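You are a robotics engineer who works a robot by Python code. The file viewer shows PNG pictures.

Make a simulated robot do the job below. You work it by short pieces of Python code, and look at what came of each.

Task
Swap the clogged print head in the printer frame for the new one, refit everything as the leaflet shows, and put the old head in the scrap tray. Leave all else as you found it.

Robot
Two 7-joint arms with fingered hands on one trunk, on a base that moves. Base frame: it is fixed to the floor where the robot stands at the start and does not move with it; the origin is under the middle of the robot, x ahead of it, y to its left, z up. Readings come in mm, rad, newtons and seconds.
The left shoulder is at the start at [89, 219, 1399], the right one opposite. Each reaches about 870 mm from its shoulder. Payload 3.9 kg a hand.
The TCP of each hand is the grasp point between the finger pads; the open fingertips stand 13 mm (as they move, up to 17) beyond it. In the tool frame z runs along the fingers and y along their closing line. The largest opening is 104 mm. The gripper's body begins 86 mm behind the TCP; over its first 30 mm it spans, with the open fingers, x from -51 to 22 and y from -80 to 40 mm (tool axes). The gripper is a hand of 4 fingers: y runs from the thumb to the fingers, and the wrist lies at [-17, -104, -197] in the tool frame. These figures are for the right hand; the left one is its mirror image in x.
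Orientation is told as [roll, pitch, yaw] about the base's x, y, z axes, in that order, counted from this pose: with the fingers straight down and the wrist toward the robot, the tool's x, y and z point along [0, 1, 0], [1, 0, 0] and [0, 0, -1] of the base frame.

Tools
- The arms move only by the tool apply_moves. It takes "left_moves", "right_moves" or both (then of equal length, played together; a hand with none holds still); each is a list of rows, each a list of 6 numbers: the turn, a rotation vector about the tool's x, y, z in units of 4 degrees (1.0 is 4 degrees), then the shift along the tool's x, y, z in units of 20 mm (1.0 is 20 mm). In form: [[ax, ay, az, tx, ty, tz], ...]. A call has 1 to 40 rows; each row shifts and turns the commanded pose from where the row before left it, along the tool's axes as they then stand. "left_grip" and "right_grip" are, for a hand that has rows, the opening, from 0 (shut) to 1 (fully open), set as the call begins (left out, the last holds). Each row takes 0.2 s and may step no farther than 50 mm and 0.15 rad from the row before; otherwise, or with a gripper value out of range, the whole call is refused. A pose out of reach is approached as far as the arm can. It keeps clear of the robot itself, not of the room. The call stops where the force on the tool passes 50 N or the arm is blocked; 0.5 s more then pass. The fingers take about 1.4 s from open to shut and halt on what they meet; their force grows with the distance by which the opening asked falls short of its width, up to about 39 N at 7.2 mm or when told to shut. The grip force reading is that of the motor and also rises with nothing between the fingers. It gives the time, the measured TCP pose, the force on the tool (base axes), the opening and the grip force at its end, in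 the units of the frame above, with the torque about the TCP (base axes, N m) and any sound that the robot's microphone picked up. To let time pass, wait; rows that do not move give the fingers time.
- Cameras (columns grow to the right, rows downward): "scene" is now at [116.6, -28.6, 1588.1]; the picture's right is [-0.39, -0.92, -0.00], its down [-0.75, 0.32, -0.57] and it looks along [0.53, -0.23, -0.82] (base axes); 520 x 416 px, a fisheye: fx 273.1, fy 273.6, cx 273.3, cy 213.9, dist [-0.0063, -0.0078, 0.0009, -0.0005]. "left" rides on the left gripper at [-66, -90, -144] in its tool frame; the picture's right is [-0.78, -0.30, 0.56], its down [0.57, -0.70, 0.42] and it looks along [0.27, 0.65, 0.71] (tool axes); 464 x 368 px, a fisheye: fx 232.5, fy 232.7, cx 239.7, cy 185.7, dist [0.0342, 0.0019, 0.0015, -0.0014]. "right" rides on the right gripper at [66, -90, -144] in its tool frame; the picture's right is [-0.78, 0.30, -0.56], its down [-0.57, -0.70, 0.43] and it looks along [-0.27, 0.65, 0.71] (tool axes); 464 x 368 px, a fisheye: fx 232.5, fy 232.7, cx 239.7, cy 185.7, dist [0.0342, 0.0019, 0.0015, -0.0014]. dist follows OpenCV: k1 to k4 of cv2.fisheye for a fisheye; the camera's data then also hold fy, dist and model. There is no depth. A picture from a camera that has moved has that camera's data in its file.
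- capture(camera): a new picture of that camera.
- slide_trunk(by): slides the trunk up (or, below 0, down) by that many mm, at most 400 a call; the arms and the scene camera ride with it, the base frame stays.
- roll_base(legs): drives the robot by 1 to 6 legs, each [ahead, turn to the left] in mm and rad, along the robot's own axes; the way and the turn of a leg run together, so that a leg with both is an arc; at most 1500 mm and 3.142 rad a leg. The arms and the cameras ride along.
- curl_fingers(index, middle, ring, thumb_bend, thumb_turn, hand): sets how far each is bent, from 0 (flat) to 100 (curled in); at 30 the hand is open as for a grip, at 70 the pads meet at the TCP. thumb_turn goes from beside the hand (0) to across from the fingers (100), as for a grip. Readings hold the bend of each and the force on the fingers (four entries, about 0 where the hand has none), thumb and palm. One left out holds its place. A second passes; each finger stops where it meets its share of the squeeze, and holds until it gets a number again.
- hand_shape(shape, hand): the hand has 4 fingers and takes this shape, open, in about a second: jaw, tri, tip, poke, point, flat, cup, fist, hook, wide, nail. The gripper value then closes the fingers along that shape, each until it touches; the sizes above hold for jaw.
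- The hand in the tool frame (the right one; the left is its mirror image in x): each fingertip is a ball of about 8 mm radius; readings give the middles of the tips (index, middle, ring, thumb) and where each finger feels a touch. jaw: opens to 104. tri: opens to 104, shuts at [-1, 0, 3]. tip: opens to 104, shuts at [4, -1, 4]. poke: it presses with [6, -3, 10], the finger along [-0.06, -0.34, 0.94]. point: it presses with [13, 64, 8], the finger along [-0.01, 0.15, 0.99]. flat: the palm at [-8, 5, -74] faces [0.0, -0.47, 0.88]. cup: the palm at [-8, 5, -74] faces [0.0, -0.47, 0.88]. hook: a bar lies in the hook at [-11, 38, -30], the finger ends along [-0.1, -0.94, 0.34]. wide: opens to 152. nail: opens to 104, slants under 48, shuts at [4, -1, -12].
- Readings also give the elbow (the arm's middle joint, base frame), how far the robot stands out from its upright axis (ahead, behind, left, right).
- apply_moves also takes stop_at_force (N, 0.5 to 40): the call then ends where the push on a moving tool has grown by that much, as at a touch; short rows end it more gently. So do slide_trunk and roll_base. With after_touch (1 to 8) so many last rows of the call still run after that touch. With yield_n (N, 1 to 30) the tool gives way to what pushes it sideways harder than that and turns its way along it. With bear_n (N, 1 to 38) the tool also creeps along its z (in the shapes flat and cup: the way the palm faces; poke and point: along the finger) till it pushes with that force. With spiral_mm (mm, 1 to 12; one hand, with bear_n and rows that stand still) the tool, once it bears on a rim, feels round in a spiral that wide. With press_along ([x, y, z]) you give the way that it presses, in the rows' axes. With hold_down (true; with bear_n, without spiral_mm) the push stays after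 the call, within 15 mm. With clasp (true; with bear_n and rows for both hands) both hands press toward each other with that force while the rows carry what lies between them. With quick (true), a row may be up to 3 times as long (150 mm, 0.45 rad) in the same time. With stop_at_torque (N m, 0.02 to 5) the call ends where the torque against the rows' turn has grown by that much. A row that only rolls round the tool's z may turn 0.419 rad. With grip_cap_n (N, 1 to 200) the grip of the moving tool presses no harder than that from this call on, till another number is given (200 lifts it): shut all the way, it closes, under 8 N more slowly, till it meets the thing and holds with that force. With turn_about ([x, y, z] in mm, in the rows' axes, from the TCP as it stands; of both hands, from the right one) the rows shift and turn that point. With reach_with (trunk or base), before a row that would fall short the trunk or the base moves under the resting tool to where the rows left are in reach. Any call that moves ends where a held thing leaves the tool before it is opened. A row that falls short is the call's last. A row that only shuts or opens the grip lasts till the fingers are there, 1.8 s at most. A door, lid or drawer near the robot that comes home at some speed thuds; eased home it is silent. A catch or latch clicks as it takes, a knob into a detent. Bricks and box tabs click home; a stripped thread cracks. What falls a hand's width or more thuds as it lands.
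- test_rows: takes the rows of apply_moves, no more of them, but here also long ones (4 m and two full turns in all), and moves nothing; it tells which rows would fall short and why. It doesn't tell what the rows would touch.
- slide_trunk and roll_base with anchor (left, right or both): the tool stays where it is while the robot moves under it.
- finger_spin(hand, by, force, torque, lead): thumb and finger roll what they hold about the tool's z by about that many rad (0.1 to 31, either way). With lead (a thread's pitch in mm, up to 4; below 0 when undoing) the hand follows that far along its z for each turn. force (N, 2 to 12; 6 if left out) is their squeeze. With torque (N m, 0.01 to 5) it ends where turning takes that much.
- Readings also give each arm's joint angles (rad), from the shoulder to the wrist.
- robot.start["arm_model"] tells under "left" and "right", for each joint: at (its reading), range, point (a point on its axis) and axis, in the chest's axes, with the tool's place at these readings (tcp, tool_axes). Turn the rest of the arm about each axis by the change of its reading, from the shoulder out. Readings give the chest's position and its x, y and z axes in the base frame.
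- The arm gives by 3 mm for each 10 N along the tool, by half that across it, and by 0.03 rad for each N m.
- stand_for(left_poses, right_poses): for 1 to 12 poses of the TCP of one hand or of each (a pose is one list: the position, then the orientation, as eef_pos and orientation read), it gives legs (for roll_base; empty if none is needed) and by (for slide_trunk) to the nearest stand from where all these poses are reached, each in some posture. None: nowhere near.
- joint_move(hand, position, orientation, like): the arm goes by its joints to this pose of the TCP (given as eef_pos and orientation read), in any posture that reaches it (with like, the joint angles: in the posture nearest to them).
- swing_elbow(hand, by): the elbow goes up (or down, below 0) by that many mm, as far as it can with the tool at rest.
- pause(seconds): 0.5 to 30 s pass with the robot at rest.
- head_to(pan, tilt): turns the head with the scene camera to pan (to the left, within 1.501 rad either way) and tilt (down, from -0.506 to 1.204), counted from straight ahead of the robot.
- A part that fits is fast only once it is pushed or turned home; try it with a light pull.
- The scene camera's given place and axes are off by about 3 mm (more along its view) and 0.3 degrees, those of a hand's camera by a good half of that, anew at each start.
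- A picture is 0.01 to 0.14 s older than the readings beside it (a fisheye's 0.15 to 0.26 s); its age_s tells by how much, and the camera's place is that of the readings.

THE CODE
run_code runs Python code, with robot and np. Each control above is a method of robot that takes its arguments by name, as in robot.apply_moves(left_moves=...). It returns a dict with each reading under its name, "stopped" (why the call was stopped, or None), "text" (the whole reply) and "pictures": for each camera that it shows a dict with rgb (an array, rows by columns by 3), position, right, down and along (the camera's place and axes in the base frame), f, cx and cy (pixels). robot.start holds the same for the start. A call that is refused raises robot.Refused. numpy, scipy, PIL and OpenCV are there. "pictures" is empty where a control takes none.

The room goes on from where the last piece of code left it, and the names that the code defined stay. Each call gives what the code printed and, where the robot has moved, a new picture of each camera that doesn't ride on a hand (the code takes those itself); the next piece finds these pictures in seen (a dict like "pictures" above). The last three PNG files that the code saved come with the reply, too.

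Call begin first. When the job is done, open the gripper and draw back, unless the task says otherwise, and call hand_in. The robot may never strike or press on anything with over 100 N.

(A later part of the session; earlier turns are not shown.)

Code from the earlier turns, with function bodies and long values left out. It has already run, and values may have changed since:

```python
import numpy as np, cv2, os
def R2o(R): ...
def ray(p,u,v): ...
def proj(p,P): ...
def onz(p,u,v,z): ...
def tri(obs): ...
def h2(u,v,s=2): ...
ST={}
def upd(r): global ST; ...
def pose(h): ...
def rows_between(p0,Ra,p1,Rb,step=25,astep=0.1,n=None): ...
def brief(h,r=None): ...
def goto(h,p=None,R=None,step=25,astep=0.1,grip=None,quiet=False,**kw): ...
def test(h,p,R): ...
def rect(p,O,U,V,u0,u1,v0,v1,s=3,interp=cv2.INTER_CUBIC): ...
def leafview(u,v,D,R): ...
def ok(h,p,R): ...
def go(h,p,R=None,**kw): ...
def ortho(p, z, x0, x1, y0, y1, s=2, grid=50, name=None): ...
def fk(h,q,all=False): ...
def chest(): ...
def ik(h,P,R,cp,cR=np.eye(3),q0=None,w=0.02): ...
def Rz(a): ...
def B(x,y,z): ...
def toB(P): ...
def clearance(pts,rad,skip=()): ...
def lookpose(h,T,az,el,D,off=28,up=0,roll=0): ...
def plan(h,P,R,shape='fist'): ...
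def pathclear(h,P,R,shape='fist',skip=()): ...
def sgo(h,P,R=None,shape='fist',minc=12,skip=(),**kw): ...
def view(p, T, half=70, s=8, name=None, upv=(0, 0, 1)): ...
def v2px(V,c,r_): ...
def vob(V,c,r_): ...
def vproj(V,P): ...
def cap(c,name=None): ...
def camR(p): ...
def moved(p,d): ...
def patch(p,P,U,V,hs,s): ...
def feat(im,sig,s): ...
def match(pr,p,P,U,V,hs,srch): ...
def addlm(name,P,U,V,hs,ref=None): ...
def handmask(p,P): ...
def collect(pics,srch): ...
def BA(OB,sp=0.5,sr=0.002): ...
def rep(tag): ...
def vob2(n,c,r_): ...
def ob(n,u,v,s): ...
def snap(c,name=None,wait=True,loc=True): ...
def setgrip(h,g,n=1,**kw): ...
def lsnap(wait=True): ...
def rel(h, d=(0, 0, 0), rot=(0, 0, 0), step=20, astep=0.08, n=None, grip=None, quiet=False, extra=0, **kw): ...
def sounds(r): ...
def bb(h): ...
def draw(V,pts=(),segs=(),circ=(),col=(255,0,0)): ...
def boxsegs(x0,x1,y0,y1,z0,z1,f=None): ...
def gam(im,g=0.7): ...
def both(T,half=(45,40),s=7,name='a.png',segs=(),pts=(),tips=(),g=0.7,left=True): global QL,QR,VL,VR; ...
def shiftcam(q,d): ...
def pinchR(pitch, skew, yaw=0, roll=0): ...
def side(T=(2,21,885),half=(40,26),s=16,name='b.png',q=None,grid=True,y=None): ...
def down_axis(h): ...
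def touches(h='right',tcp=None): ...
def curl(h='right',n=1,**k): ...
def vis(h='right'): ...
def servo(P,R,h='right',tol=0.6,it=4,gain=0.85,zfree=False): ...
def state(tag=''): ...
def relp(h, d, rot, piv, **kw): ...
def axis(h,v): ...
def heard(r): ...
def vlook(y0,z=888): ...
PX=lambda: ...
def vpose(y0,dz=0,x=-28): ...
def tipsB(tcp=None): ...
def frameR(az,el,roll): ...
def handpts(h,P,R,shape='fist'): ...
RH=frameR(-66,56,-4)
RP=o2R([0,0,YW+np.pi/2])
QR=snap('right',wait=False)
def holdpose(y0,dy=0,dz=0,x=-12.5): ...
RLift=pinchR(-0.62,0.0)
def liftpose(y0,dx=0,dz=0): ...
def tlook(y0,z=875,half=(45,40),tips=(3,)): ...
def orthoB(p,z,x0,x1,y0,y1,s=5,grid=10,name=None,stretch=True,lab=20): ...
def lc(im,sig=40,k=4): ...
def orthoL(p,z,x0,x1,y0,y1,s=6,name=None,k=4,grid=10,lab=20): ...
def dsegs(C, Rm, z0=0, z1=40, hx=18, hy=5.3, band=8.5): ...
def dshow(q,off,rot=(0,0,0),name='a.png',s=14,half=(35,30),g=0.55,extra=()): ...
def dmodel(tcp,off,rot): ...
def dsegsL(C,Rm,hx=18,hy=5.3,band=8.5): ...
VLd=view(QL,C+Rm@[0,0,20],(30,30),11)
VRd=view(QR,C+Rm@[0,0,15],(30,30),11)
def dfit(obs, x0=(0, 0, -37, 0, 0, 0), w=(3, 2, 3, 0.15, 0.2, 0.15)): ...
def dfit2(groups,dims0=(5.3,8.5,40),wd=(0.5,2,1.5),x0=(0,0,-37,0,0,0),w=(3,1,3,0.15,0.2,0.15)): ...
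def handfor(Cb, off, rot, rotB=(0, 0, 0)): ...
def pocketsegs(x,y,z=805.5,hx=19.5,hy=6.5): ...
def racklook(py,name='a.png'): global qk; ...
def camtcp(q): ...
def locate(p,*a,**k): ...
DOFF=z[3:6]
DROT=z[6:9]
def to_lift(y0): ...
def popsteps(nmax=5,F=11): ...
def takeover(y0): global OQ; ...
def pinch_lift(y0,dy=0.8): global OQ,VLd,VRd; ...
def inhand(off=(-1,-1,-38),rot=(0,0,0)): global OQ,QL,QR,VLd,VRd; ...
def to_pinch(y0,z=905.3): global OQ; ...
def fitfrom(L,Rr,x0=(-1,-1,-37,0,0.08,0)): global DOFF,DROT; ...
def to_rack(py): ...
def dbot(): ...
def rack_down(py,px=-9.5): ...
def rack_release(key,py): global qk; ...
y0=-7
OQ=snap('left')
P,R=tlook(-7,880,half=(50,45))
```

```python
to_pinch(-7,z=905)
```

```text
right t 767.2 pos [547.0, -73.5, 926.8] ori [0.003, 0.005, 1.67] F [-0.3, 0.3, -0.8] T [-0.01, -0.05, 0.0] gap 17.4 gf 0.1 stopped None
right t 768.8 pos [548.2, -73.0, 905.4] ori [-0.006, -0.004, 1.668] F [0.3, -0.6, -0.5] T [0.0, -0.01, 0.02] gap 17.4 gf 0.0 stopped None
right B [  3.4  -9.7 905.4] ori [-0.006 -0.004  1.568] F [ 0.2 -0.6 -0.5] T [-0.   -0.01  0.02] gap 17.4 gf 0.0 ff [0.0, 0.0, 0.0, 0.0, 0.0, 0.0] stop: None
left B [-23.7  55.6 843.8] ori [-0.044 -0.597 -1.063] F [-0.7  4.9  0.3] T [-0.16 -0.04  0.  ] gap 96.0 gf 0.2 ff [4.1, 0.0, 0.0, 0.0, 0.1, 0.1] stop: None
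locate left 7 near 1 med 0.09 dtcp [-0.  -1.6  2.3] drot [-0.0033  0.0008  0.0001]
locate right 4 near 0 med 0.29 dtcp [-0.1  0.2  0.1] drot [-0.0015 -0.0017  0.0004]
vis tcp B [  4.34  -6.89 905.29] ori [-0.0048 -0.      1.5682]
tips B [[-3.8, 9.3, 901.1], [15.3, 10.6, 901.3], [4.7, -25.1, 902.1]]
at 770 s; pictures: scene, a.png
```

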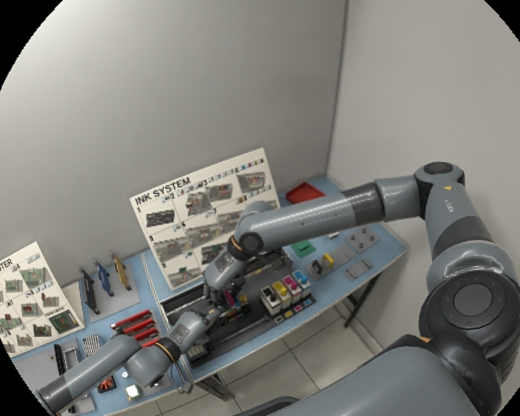

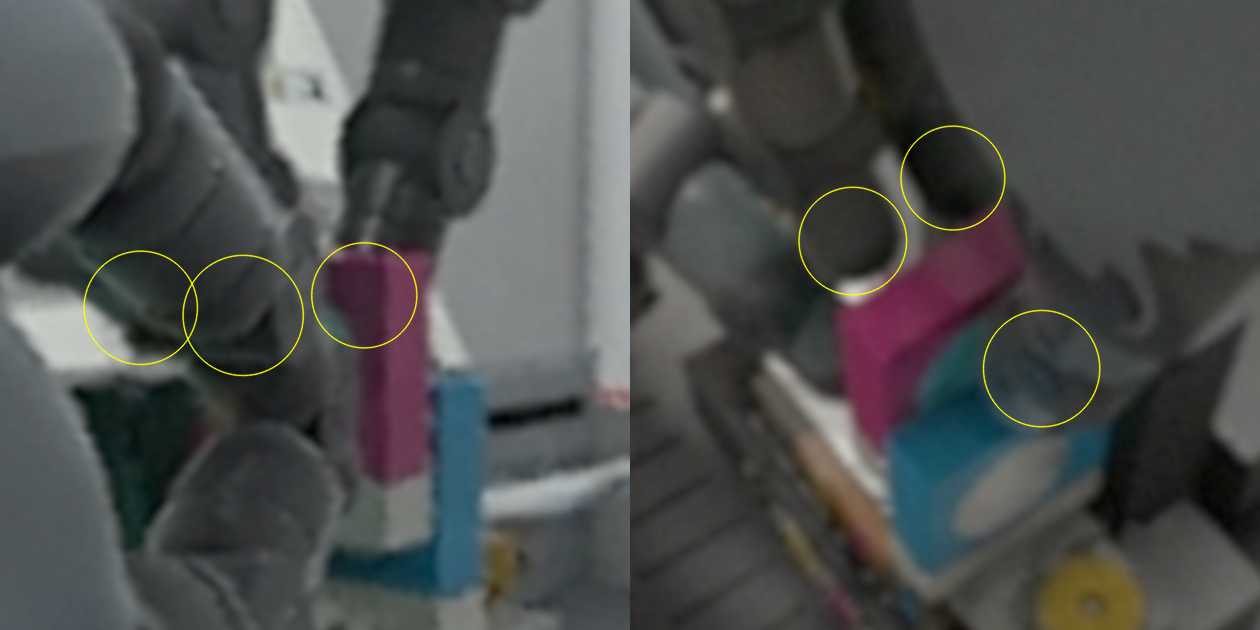

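```python
r=rel('right',(-1.5,-0.8,0),n=1,extra=1,quiet=True)
pinch_lift(-7,dy=0)
```

```text
right B [  1.2  -8.2 905.6] ori [-0.004 -0.003  1.57 ] F [-0.4  2.1 -0.1] T [0.05 0.01 0.03] gap 6.2 gf 10.3 ff [5.2, 6.0, 0.1, 0.0, 9.0, 0.2] stop: None
      touch [[-5.2, -4.1, 901.8], [13.1, -2.2, 901.5], None, [1.3, -14.0, 902.7]] tips [7.5, 9.4, 3.9] [0.0, -12.4, 3.4] [68.0, 67.0, 100.0, 67.0, 100.0]
right B [  1.9  -6.1 919. ] ori [-0.002 -0.004  1.568] F [-0.7  0.5  1.1] T [-0.01  0.01  0.  ] gap 7.1 gf 10.2 ff [5.0, 4.7, 0.0, 0.0, 9.9, 0.0] stop: None
   >> right joints allow a turn about the tool's z of: [2.443, -2.967]
right B [  1.6  -6.8 946.5] ori [-0.004 -0.004  1.568] F [-0.2  0.8 -0.7] T [0.01 0.02 0.01] gap 8.6 gf 10.0 ff [4.3, 5.9, 0.1, 0.2, 10.3, 0.0] stop: None
   >> right joints allow a turn about the tool's z of: [2.967, -2.967]
right B [  1.7  -6.8 946.4] ori [-0.002 -0.004  1.568] F [-0.5 -0.2 -0.3] T [-0.01  0.02  0.01] gap 8.6 gf 9.9 ff [4.3, 5.9, 0.1, 0.1, 10.2, 0.0] stop: None
      touch [[-7.0, -1.9, 942.8], [13.2, -2.3, 943.5], None, [0.9, -12.8, 944.9]] tips [8.2, 10.6, 3.8] [-0.2, -12.1, 2.0] [68.0, 69.0, 100.0, 66.0, 100.0]
locate left 15 near 0 med 0.12 dtcp [-0.1 -0.6  1. ] drot [ 0.0015 -0.0007 -0.002 ]
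locate right 8 near 1 med 0.16 dtcp [-1.6  1.2 -0.2] drot [ 0.0022 -0.0022 -0.0027]
at 781 s; pictures: scene, a.png, b.png
```

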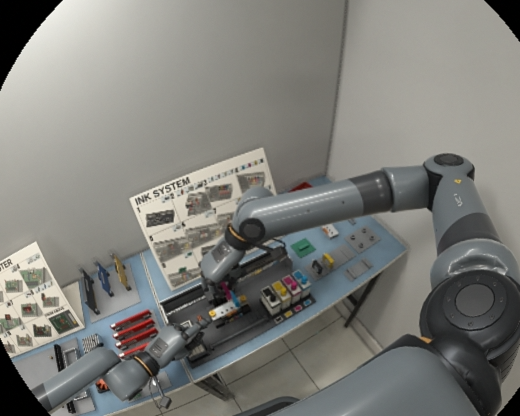

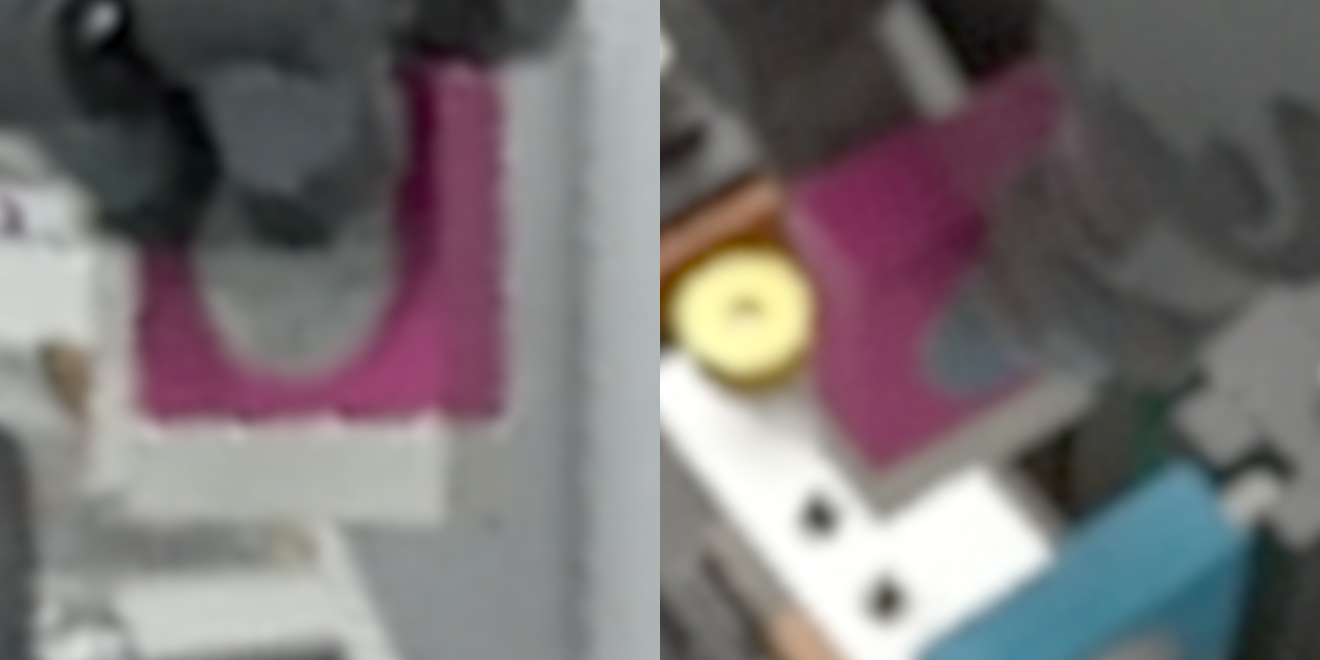

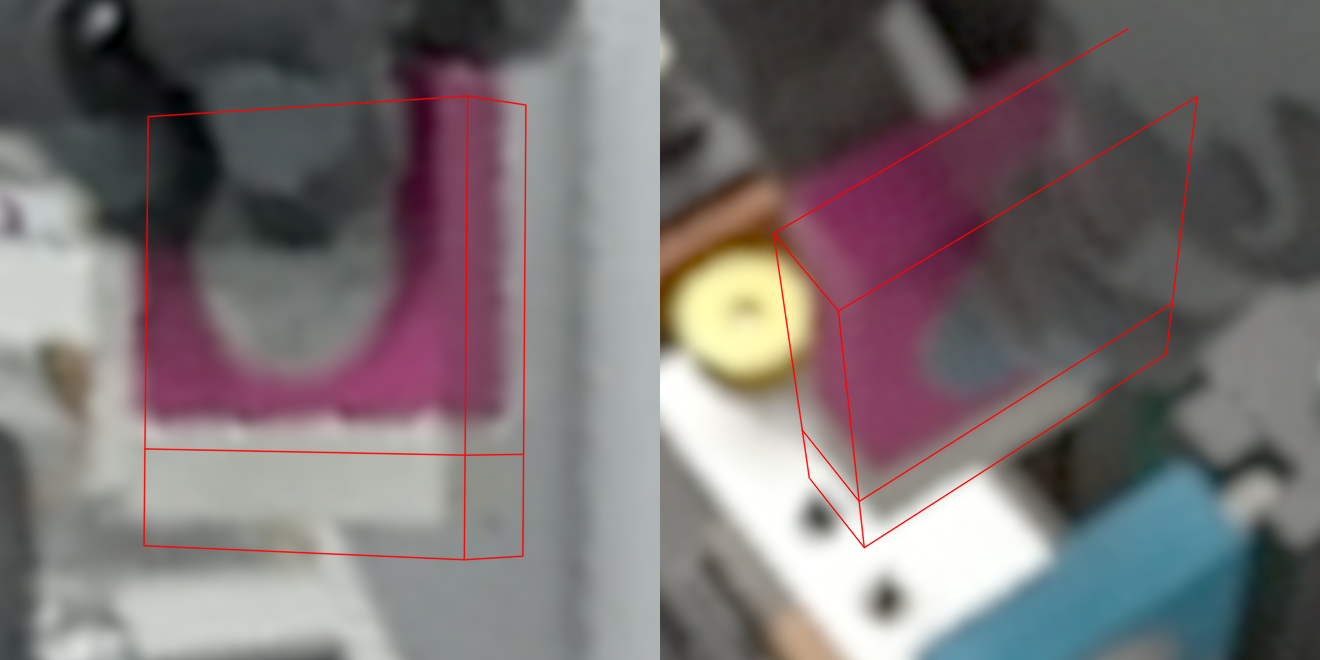

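```python
def fitfrom(L,Rr,x0=(-1,-1,-37,0,0.05,0),w=(3,1,4,0.05,0.2,0.012)):
    global DOFF,DROT
    names={'tFL':(-18,5.3,40),'tFR':(-18,-5.3,40),'bFL':(-18,5.3,8.5),'bFR':(-18,-5.3,8.5),'bBL':(18,5.3,8.5),'tBL':(18,5.3,40),'oFL':(-18,5.3,0),'oFR':(-18,-5.3,0),'oBL':(18,5.3,0),'bBR':(18,-5.3,8.5),'tBR':(18,-5.3,40)}
    obs=[];t=QR['tcp']
    for V,D in((VLd,L),(VRd,Rr)):
        for k,px in D.items(): obs.append((V,t,px)+tuple(names[n] for n in k.split('-')))
    z=dfit2([obs],dims0=(4.8,9,40),wd=(0.3,0.7,0.7),x0=x0,w=w);DOFF=z[3:6];DROT=z[6:9]
fitfrom({'tFL':(438,62),'tFR':(500,66),'bFL':(443,417),'bFR':(505,418),'bBL':(140,420),'oFL':(445,522)},
        {'tFL':(125,190),'tFR':(205,278),'bFR':(218,468),'bFL':(158,400),'oFR':(225,515),'tFL-tBL':(370,62),'bFR-bBR':(385,372)})
to_rack(-369.7)
```

```text
dims [ 4.78  8.88 39.81]
[[  0.996  -1.392 -34.846  -0.012   0.011  -0.011]]
res [ 0.3 -0.1  0.2  0.4  0.1  0.1  0.1 -0.1 -1.  -0.2 -0.  -0.2  0.7  0.1 -0.4 -0.6 -0.1  0.5  0.  -0.1 -0.3  0.6  0.1  0.1]
right t 788.3 pos [571.7, -432.2, 849.3] ori [-0.011, -0.013, 1.686] F [0.1, 0.8, 0.0] T [0.04, -0.04, 0.0] gap 8.6 gf 10.5 stopped None
locate right 29 near 2 med 0.24 dtcp [-2.1  1.9  0.9] drot [ 0.002   0.0004 -0.0025]
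damper bottom vis [  -9.  -368.7  815.2] rot [-0.001  0.     0.001]
at 789 s; pictures: scene, a.png, b.png
```

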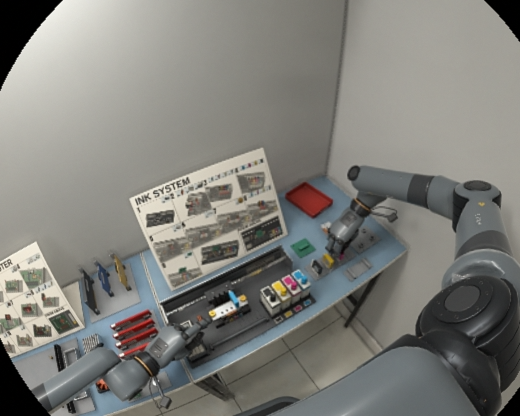

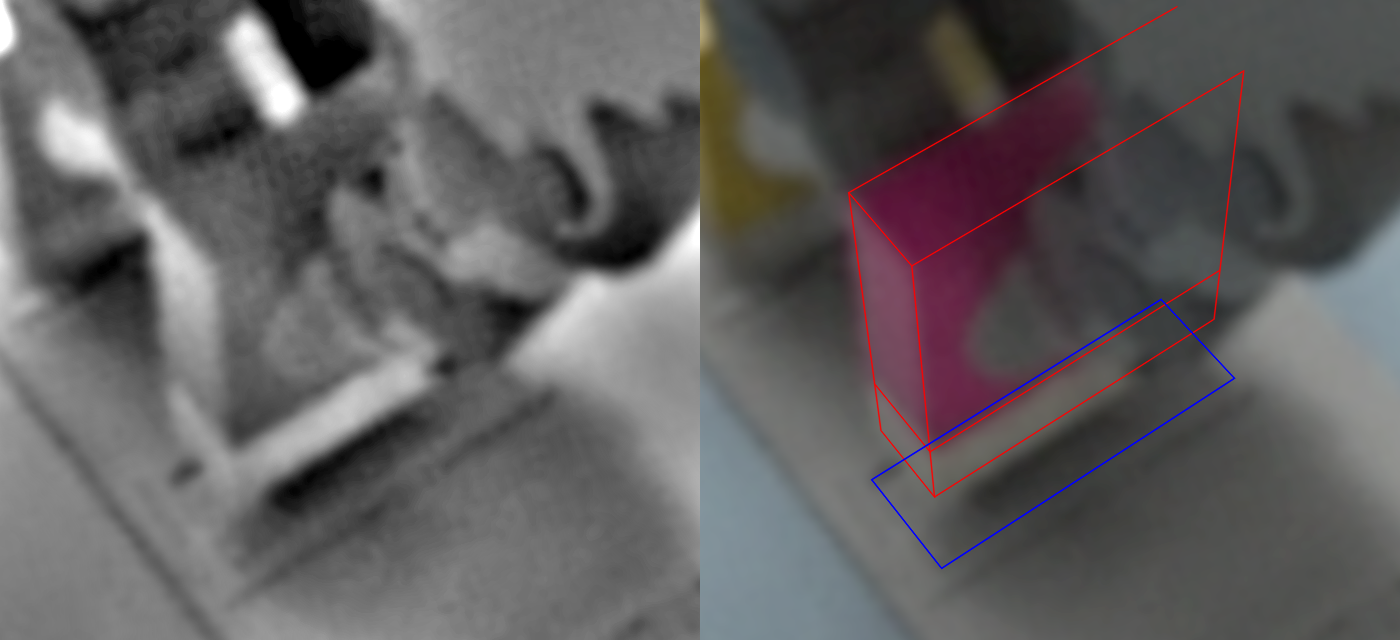

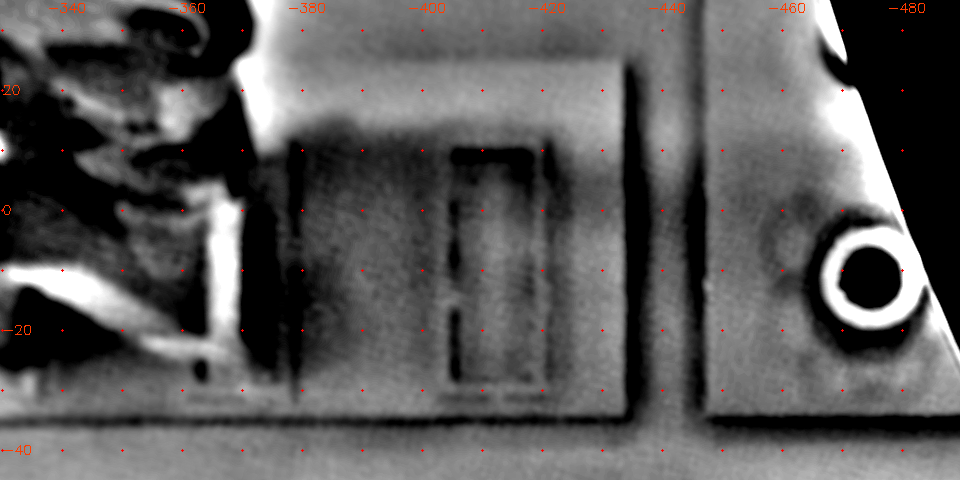

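```python
c=rack_down(-369.6,px=-9.3)
```

```text
[  -8.8 -369.   815.1]
[  -6.5 -368.8  807.6]
right B [ -12.1 -370.4  840.4] ori [-0.01  -0.01   1.586] F [-1.3 -0.6  3. ] T [-0.01  0.01  0.05] gap 9.1 gf 10.3 ff [4.5, 5.9, 0.0, 0.0, 10.7, 0.1] stop: None
locate right 30 near 2 med 0.22 dtcp [-1.6  1.5  0.3] drot [-0.0002  0.0025 -0.0042]
damper bottom vis [ -11.  -369.3  806. ] rot [0.    0.001 0.002]
at 794 s; pictures: scene, a.png, b.png
```

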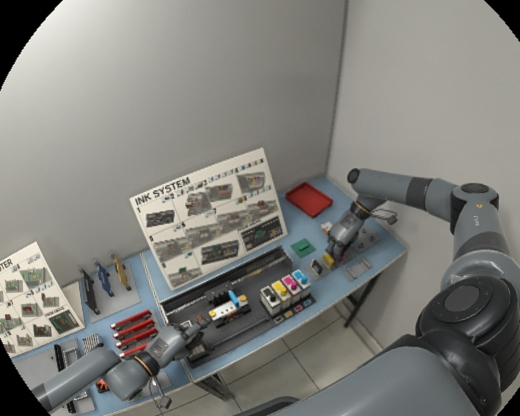

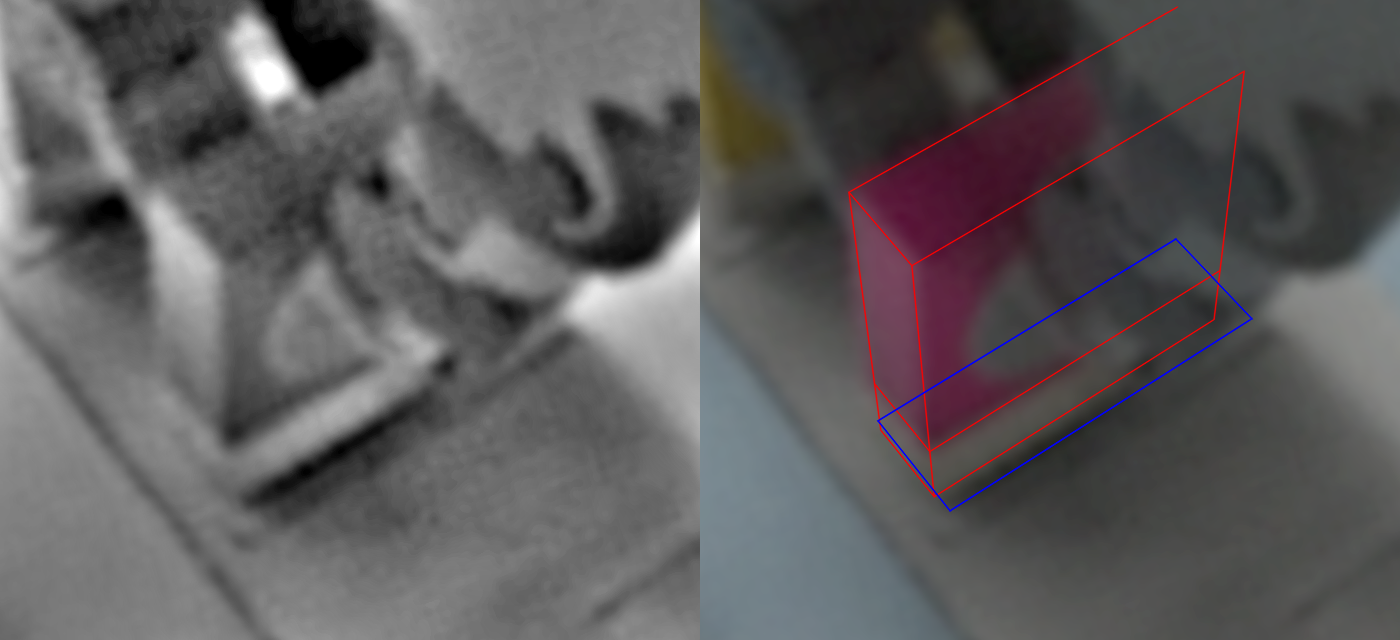

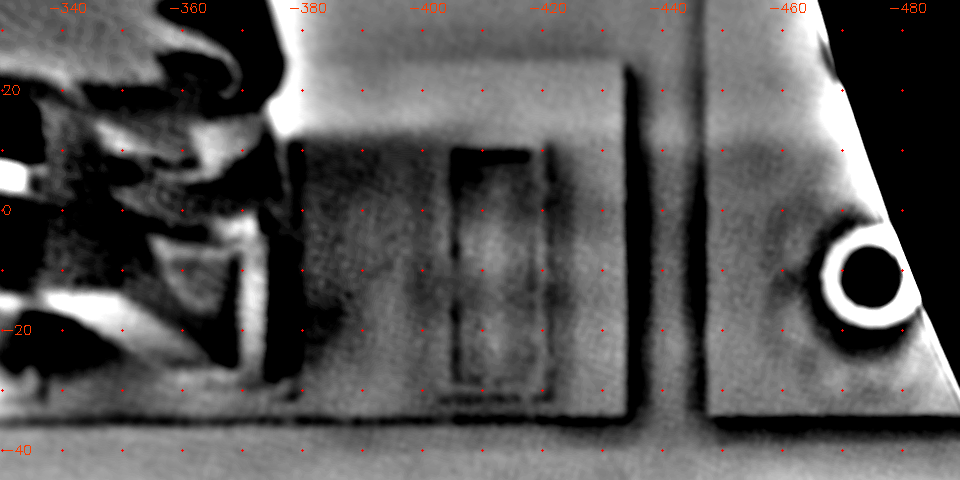

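```python
r=rel('right',(0,0,0.7),n=1,quiet=True)
r=rel('right',(2.2,0,0),n=3,extra=4,bear_n=1.2,press_along=axis('right',(0,0,-1)))
r=upd(robot.apply_moves(right_moves=[[0]*6]*4,bear_n=2.5,press_along=axis('right',(0,0,-1))))
bb('right');racklook(-369.7)
```

```text
right B [  -9.5 -369.3  839.1] ori [-0.011 -0.011  1.588] F [ 0.8 -0.4  1.6] T [-0.02 -0.01  0.03] gap 9.2 gf 10.1 ff [4.3, 6.1, 0.1, 0.0, 10.6, 0.1] stop: None
   >> right joints allow a turn about the tool's z of: [1.222, -1.745]
right B [  -9.5 -369.3  839.5] ori [-0.011 -0.011  1.588] F [ 0.1 -0.1  2.2] T [0.03 0.04 0.04] gap 6.7 gf 10.1 ff [4.7, 5.9, 0.1, 0.0, 10.9, 0.0] stop: None
locate right 30 near 2 med 0.23 dtcp [-1.3  0.6 -0.7] drot [ 0.001   0.001  -0.0041]
damper bottom vis [  -9.4 -368.9  805.5] rot [0.    0.    0.001]
at 798 s; pictures: scene, a.png, b.png
```

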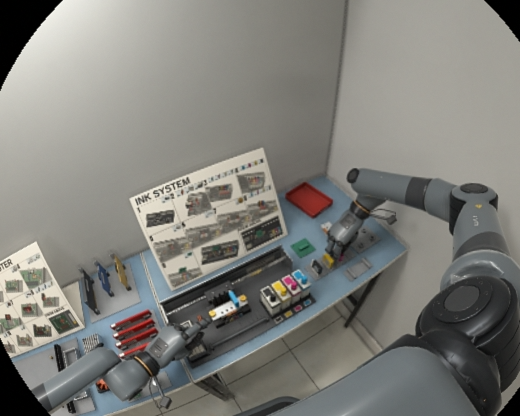

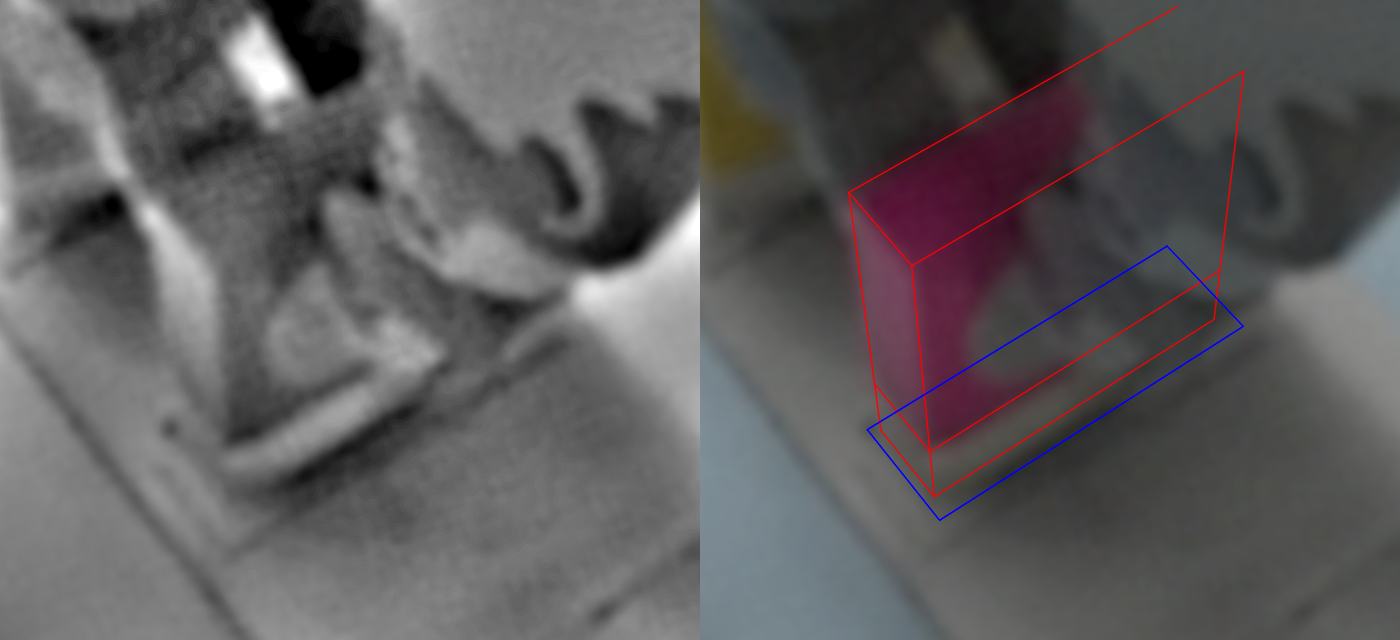

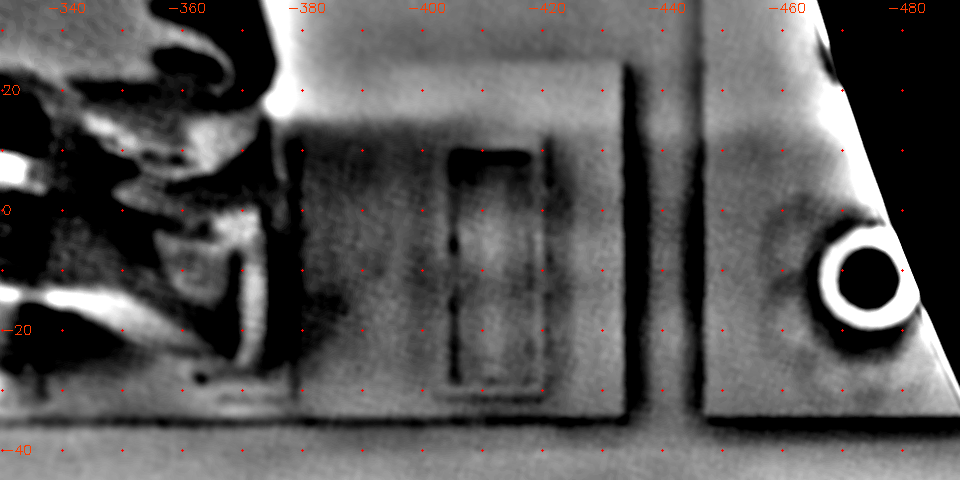

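```python
rack_release('M',-369.3)
r=go('right',B(0,-369,990),RP,step=25,quiet=True)
setgrip('right',0.22)
r=go('right',B(0,-21,990),RP,step=30,quiet=True)
r=go('right',B(0,-21,912),RP,step=20,quiet=True)
P,R=vis();print(toB(P).round(1))
r=go('right',B(0,-21,887),RP,step=5,stop_at_force=2.5)
OQ=snap('left')
P,R=both(B(0,-21,885),half=(45,45),s=7,tips=(0,1,3))
```

```text
locate right 30 near 2 med 0.23 dtcp [-1.2  1.9  0.4] drot [ 0.0016  0.0004 -0.0049]
[  0.3 -18.5 912.4]
right t 809.9 pos [546.5, -88.2, 887.3] ori [0.001, 0.001, 1.669] F [-0.7, 0.6, -0.4] T [-0.03, -0.01, -0.01] gap 21.8 gf 0.0 stopped None
locate left 13 near 0 med 0.1 dtcp [ 1.  -0.4  0.1] drot [ 0.003  -0.0042 -0.0022]
locate right 4 near 1 med 0.08 dtcp [-2.2  0.6  0.4] drot [ 0.0035 -0.0022 -0.003 ]
vis tcp B [ -1.31 -23.51 887.43] ori [-0.0011  0.0001  1.5647]
tips B [[-8.5, -3.9, 883.3], [9.5, -5.4, 883.4], [-1.3, -43.7, 883.9]]
at 811 s; pictures: scene, c.png, a.png
```

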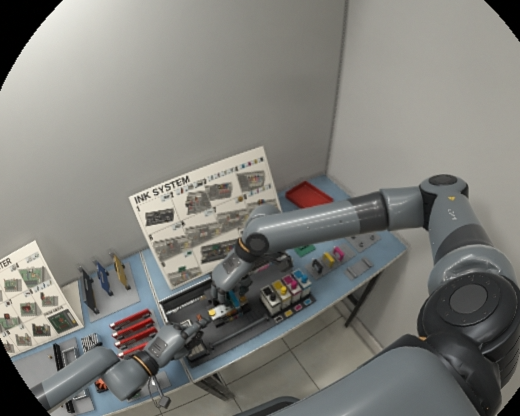

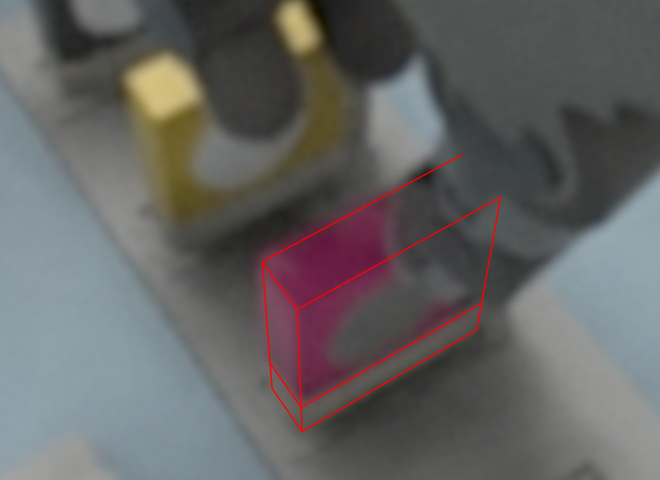

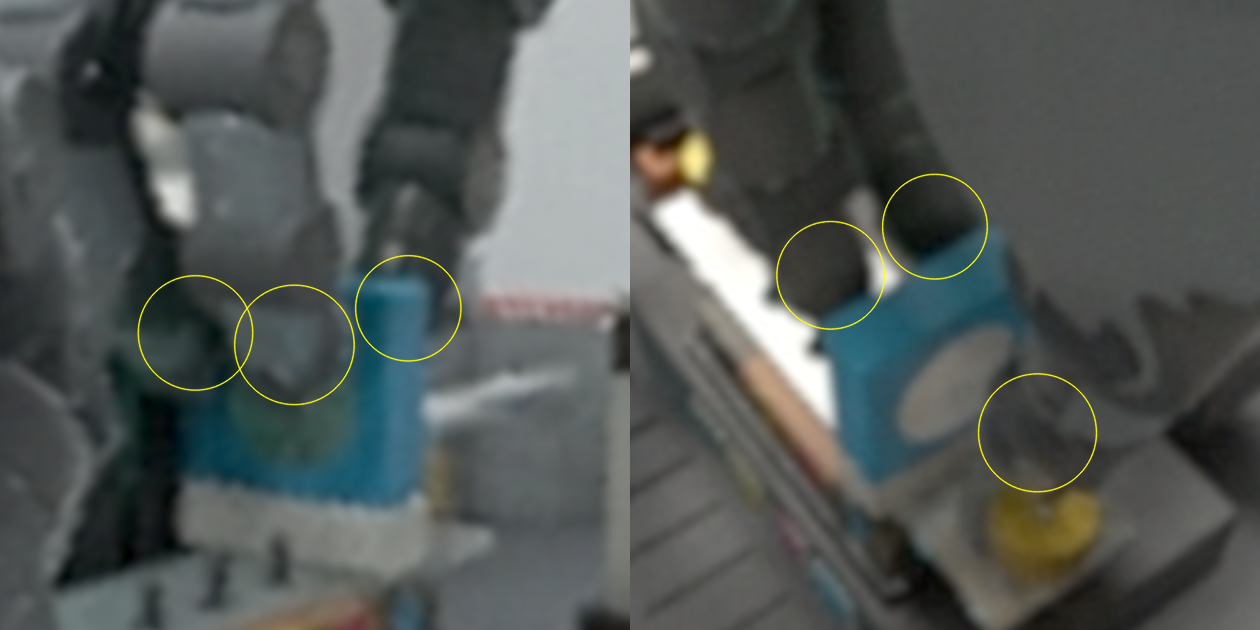

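```python
r=rel('right',(1.5,2.5,-1.5),n=2,extra=1,quiet=True)
r=setgrip('right',0.0,n=3,grip_cap_n=14)
state()
TCPseat=vis();print('seat tcp',toB(TCPseat[0]).round(2),R2o(TCPseat[1]).round(3));qseat=cap('right')
ff=ST['right_finger forces'];assert ff[4]>6 and ff[0]>1.5 and ff[1]>1.5 and ST['right_finger_gap']>4
for i in range(4):
    r=rel('right',(0,0,2),n=2,extra=1,quiet=True,stop_at_force=12);bb('right');print(heard(r))
    if heard(r):break
```

```text
right B [  1.2 -20.8 884.1] ori [0.001 0.001 1.567] F [ 1.1  2.9 -0.6] T [ 0.01 -0.   -0.01] gap 6.7 gf 14.1 ff [8.1, 6.3, 0.1, 0.0, 11.7, 0.0] stop: None
      touch [[-6.4, -16.3, 879.8], [12.0, -15.9, 879.6], None, [0.8, -26.6, 882.0]] tips [8.0, 10.1, 3.9] [0.2, -12.0, 1.8] [68.0, 68.0, 100.0, 67.0, 100.0]
seat tcp [ -0.05 -19.92 885.32] [-0.003  0.     1.665]
right B [  1.2 -20.9 885.8] ori [0.003 0.001 1.567] F [ 0.5  3.9 -3.7] T [ 0.07 -0.03 -0.01] gap 5.7 gf 13.8 ff [8.0, 6.4, 0.0, 0.0, 10.7, 0.0] stop: None
[]
right B [  0.2 -21.8 890. ] ori [-0.001  0.     1.567] F [ 0.3  2.7 -1. ] T [ 0.04 -0.01  0.  ] gap 5.6 gf 14.7 ff [7.6, 6.5, 0.1, 0.0, 11.9, 0.1] stop: None
['heard: pop']
at 816 s; pictures: scene
```

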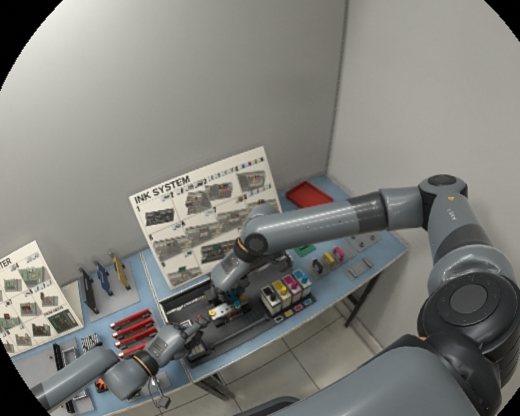

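```python
r=rel('right',(0,1.2,12),n=5,stop_at_force=5)
r=rel('right',(0,0,40),n=8,stop_at_force=5)
state()
inhand()
```

```text
right B [  2.5 -20.5 902.8] ori [0.001 0.001 1.567] F [0.1 1.1 0.2] T [ 0.01 -0.01  0.  ] gap 5.6 gf 14.0 ff [7.6, 5.9, 0.0, 0.1, 12.7, 0.0] stop: None
   >> right joints allow a turn about the tool's z of: [2.793, -2.967]
right B [  1.3 -21.5 941.4] ori [-0.001  0.003  1.567] F [ 0.9 -0.4 -0.6] T [0.   0.   0.01] gap 5.4 gf 14.2 ff [7.5, 5.7, 0.0, 0.0, 13.3, 0.0] stop: None
   >> right joints allow a turn about the tool's z of: [2.967, -2.967]
right B [  1.4 -21.4 941.1] ori [0.001 0.001 1.567] F [-0.8  0.3 -0.3] T [-0.01  0.   -0.03] gap 5.4 gf 13.9 ff [7.4, 5.8, 0.1, 0.0, 13.2, 0.0] stop: None
      touch [[-7.2, -15.7, 937.1], [12.2, -16.4, 937.6], None, [0.5, -27.3, 938.1]] tips [8.0, 10.1, 3.9] [0.2, -12.0, 1.8] [68.0, 68.0, 100.0, 67.0, 100.0]
locate left 17 near 0 med 0.1 dtcp [ 0.7 -0.2  0.4] drot [ 0.0029 -0.0031 -0.0029]
locate right 7 near 1 med 0.1 dtcp [-2.   0.7  0.7] drot [ 0.0022 -0.003  -0.0039]
at 821 s; pictures: scene, a.png, b.png
```

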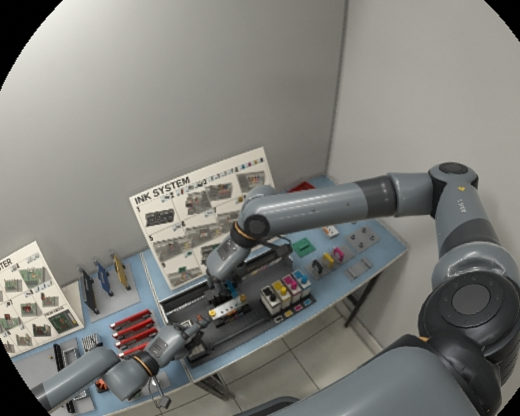

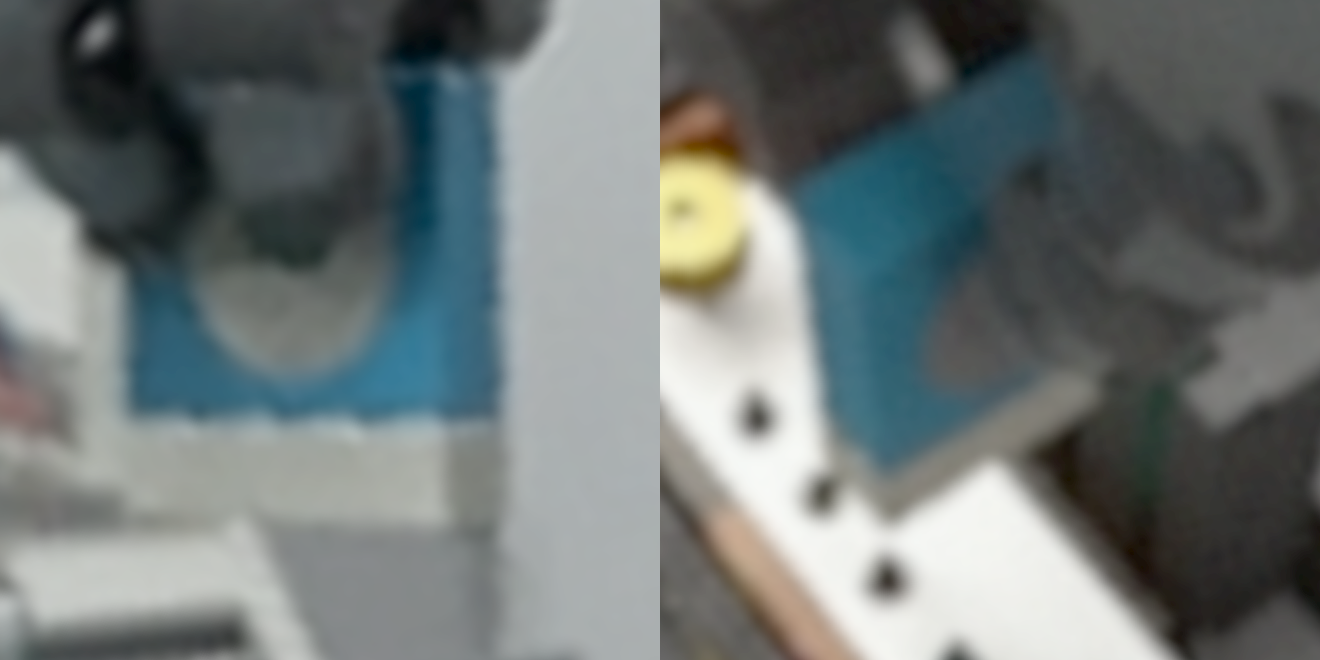

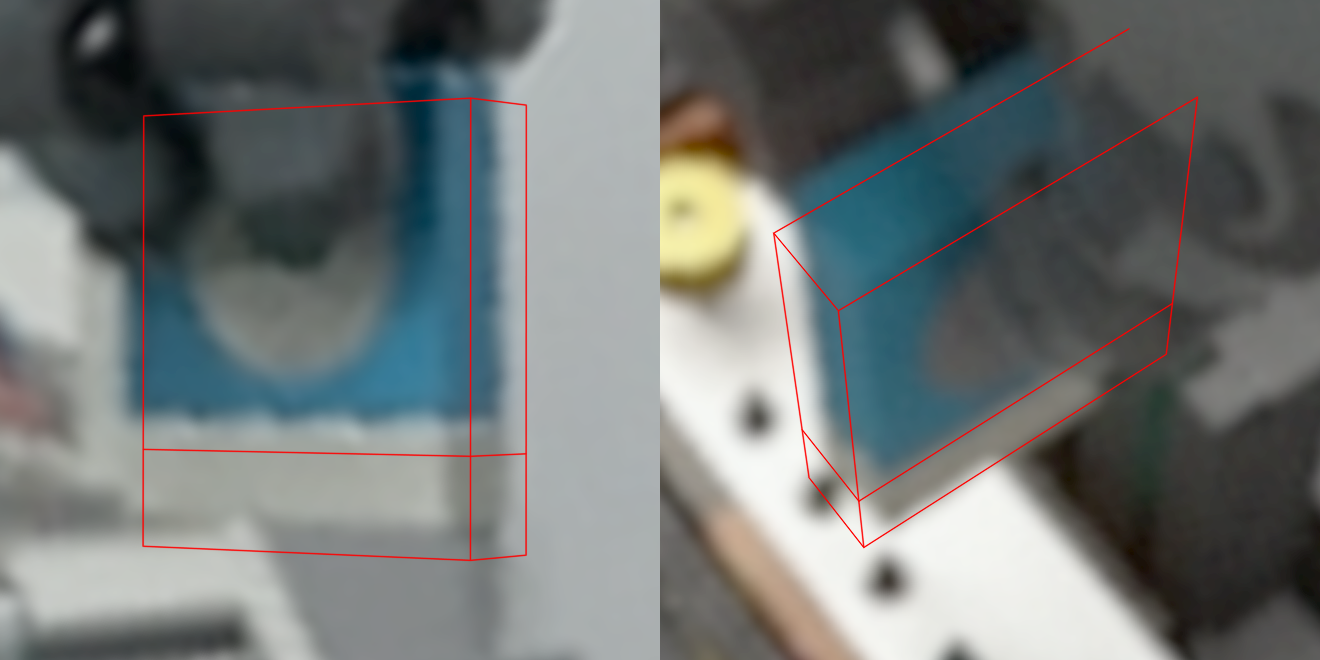

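```python
fitfrom({'tFL':(440,68),'tFR':(495,70),'bFL':(447,422),'bFR':(500,420),'bBL':(128,418),'oFL':(447,525)},
        {'tFL':(135,190),'tFR':(205,280),'bFR':(225,470),'bFL':(165,408),'oFR':(230,522),'tFL-tBL':(370,52),'bFR-bBR':(400,365)})
CSEAT=(DOFF.copy(),DROT.copy(),TCPseat)
C,Rm=dmodel(TCPseat,DOFF,DROT);print('seat bottom centre',toB(C).round(2))
to_rack(-411.6)
```

```text
dims [ 4.77  8.89 39.91]
[[  1.625  -1.62  -35.021  -0.024   0.001   0.003]]
res [ 0.2 -0.1  0.4  0.2 -0.1  0.1  0.4 -0.1 -0.5  0.1  0.1  0.   0.   0.2 -0.1 -0.8  0.   0.4  0.  -0.6  0.   0.1 -0.5  0.1]
seat bottom centre [  1.66 -21.56 850.31]
right t 828.1 pos [575.7, -475.3, 847.0] ori [-0.001, -0.023, 1.668] F [-1.1, -0.9, -0.5] T [-0.02, 0.0, 0.0] gap 5.8 gf 14.2 stopped None
locate right 35 near 2 med 0.17 dtcp [-2.1  2.2  0. ] drot [-0.0007  0.0001 -0.0053]
damper bottom vis [  -9.7 -410.6  812.8] rot [-0.    -0.001 -0.005]
at 829 s; pictures: scene, a.png, b.png
```

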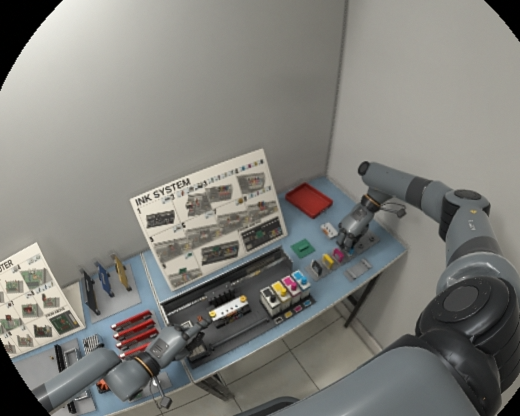

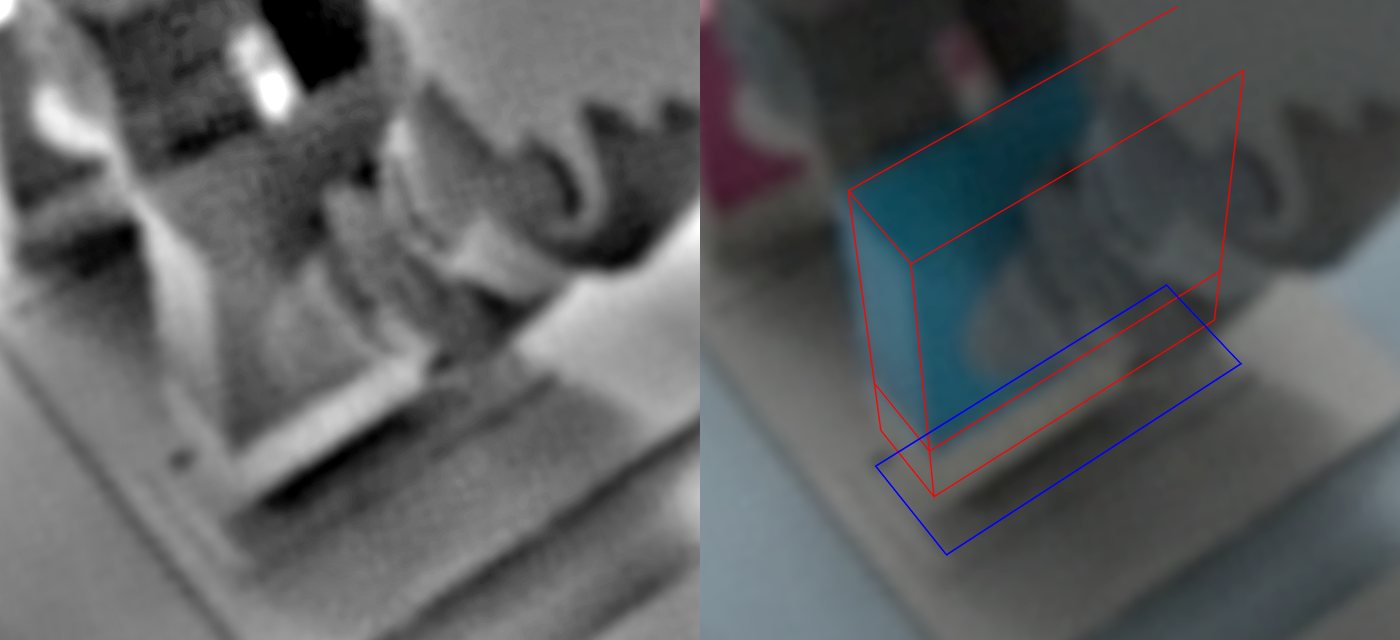

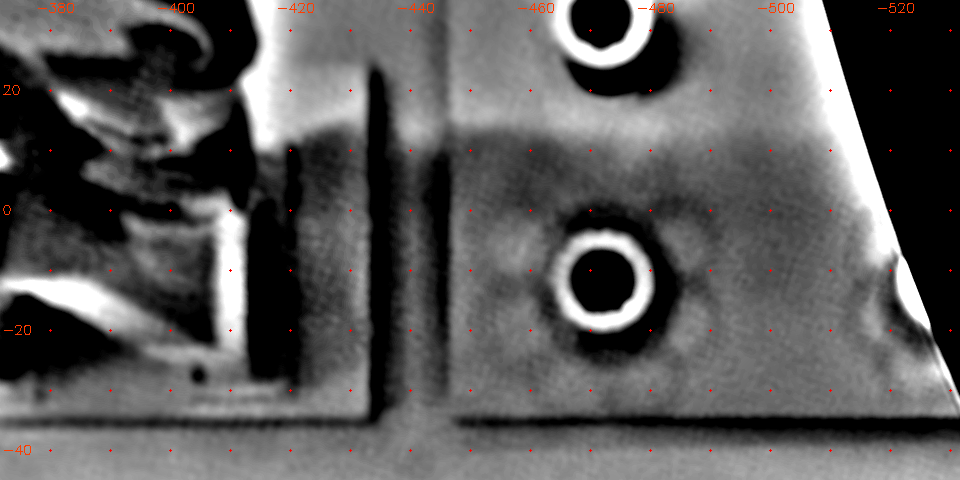

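```python
r=rel('right',(0.6,-0.5,-12),n=10,stop_at_force=2,quiet=True)
r=upd(robot.apply_moves(right_moves=[[0]*6]*4,bear_n=2.5,press_along=axis('right',(0,0,-1))))
bb('right');racklook(-411.6)
```

```text
right B [  -8.5 -412.8  838.5] ori [-0.001 -0.023  1.567] F [0.5 0.8 2.8] T [ 0.02  0.02 -0.01] gap 5.8 gf 13.8 ff [7.9, 5.4, 0.0, 0.0, 13.6, 0.0] stop: None
locate right 37 near 2 med 0.21 dtcp [-2.3  1.9  0. ] drot [ 0.0003  0.0008 -0.005 ]
damper bottom vis [  -8.5 -411.3  803.9] rot [-0.001 -0.001 -0.005]
at 833 s; pictures: scene, a.png, b.png
```

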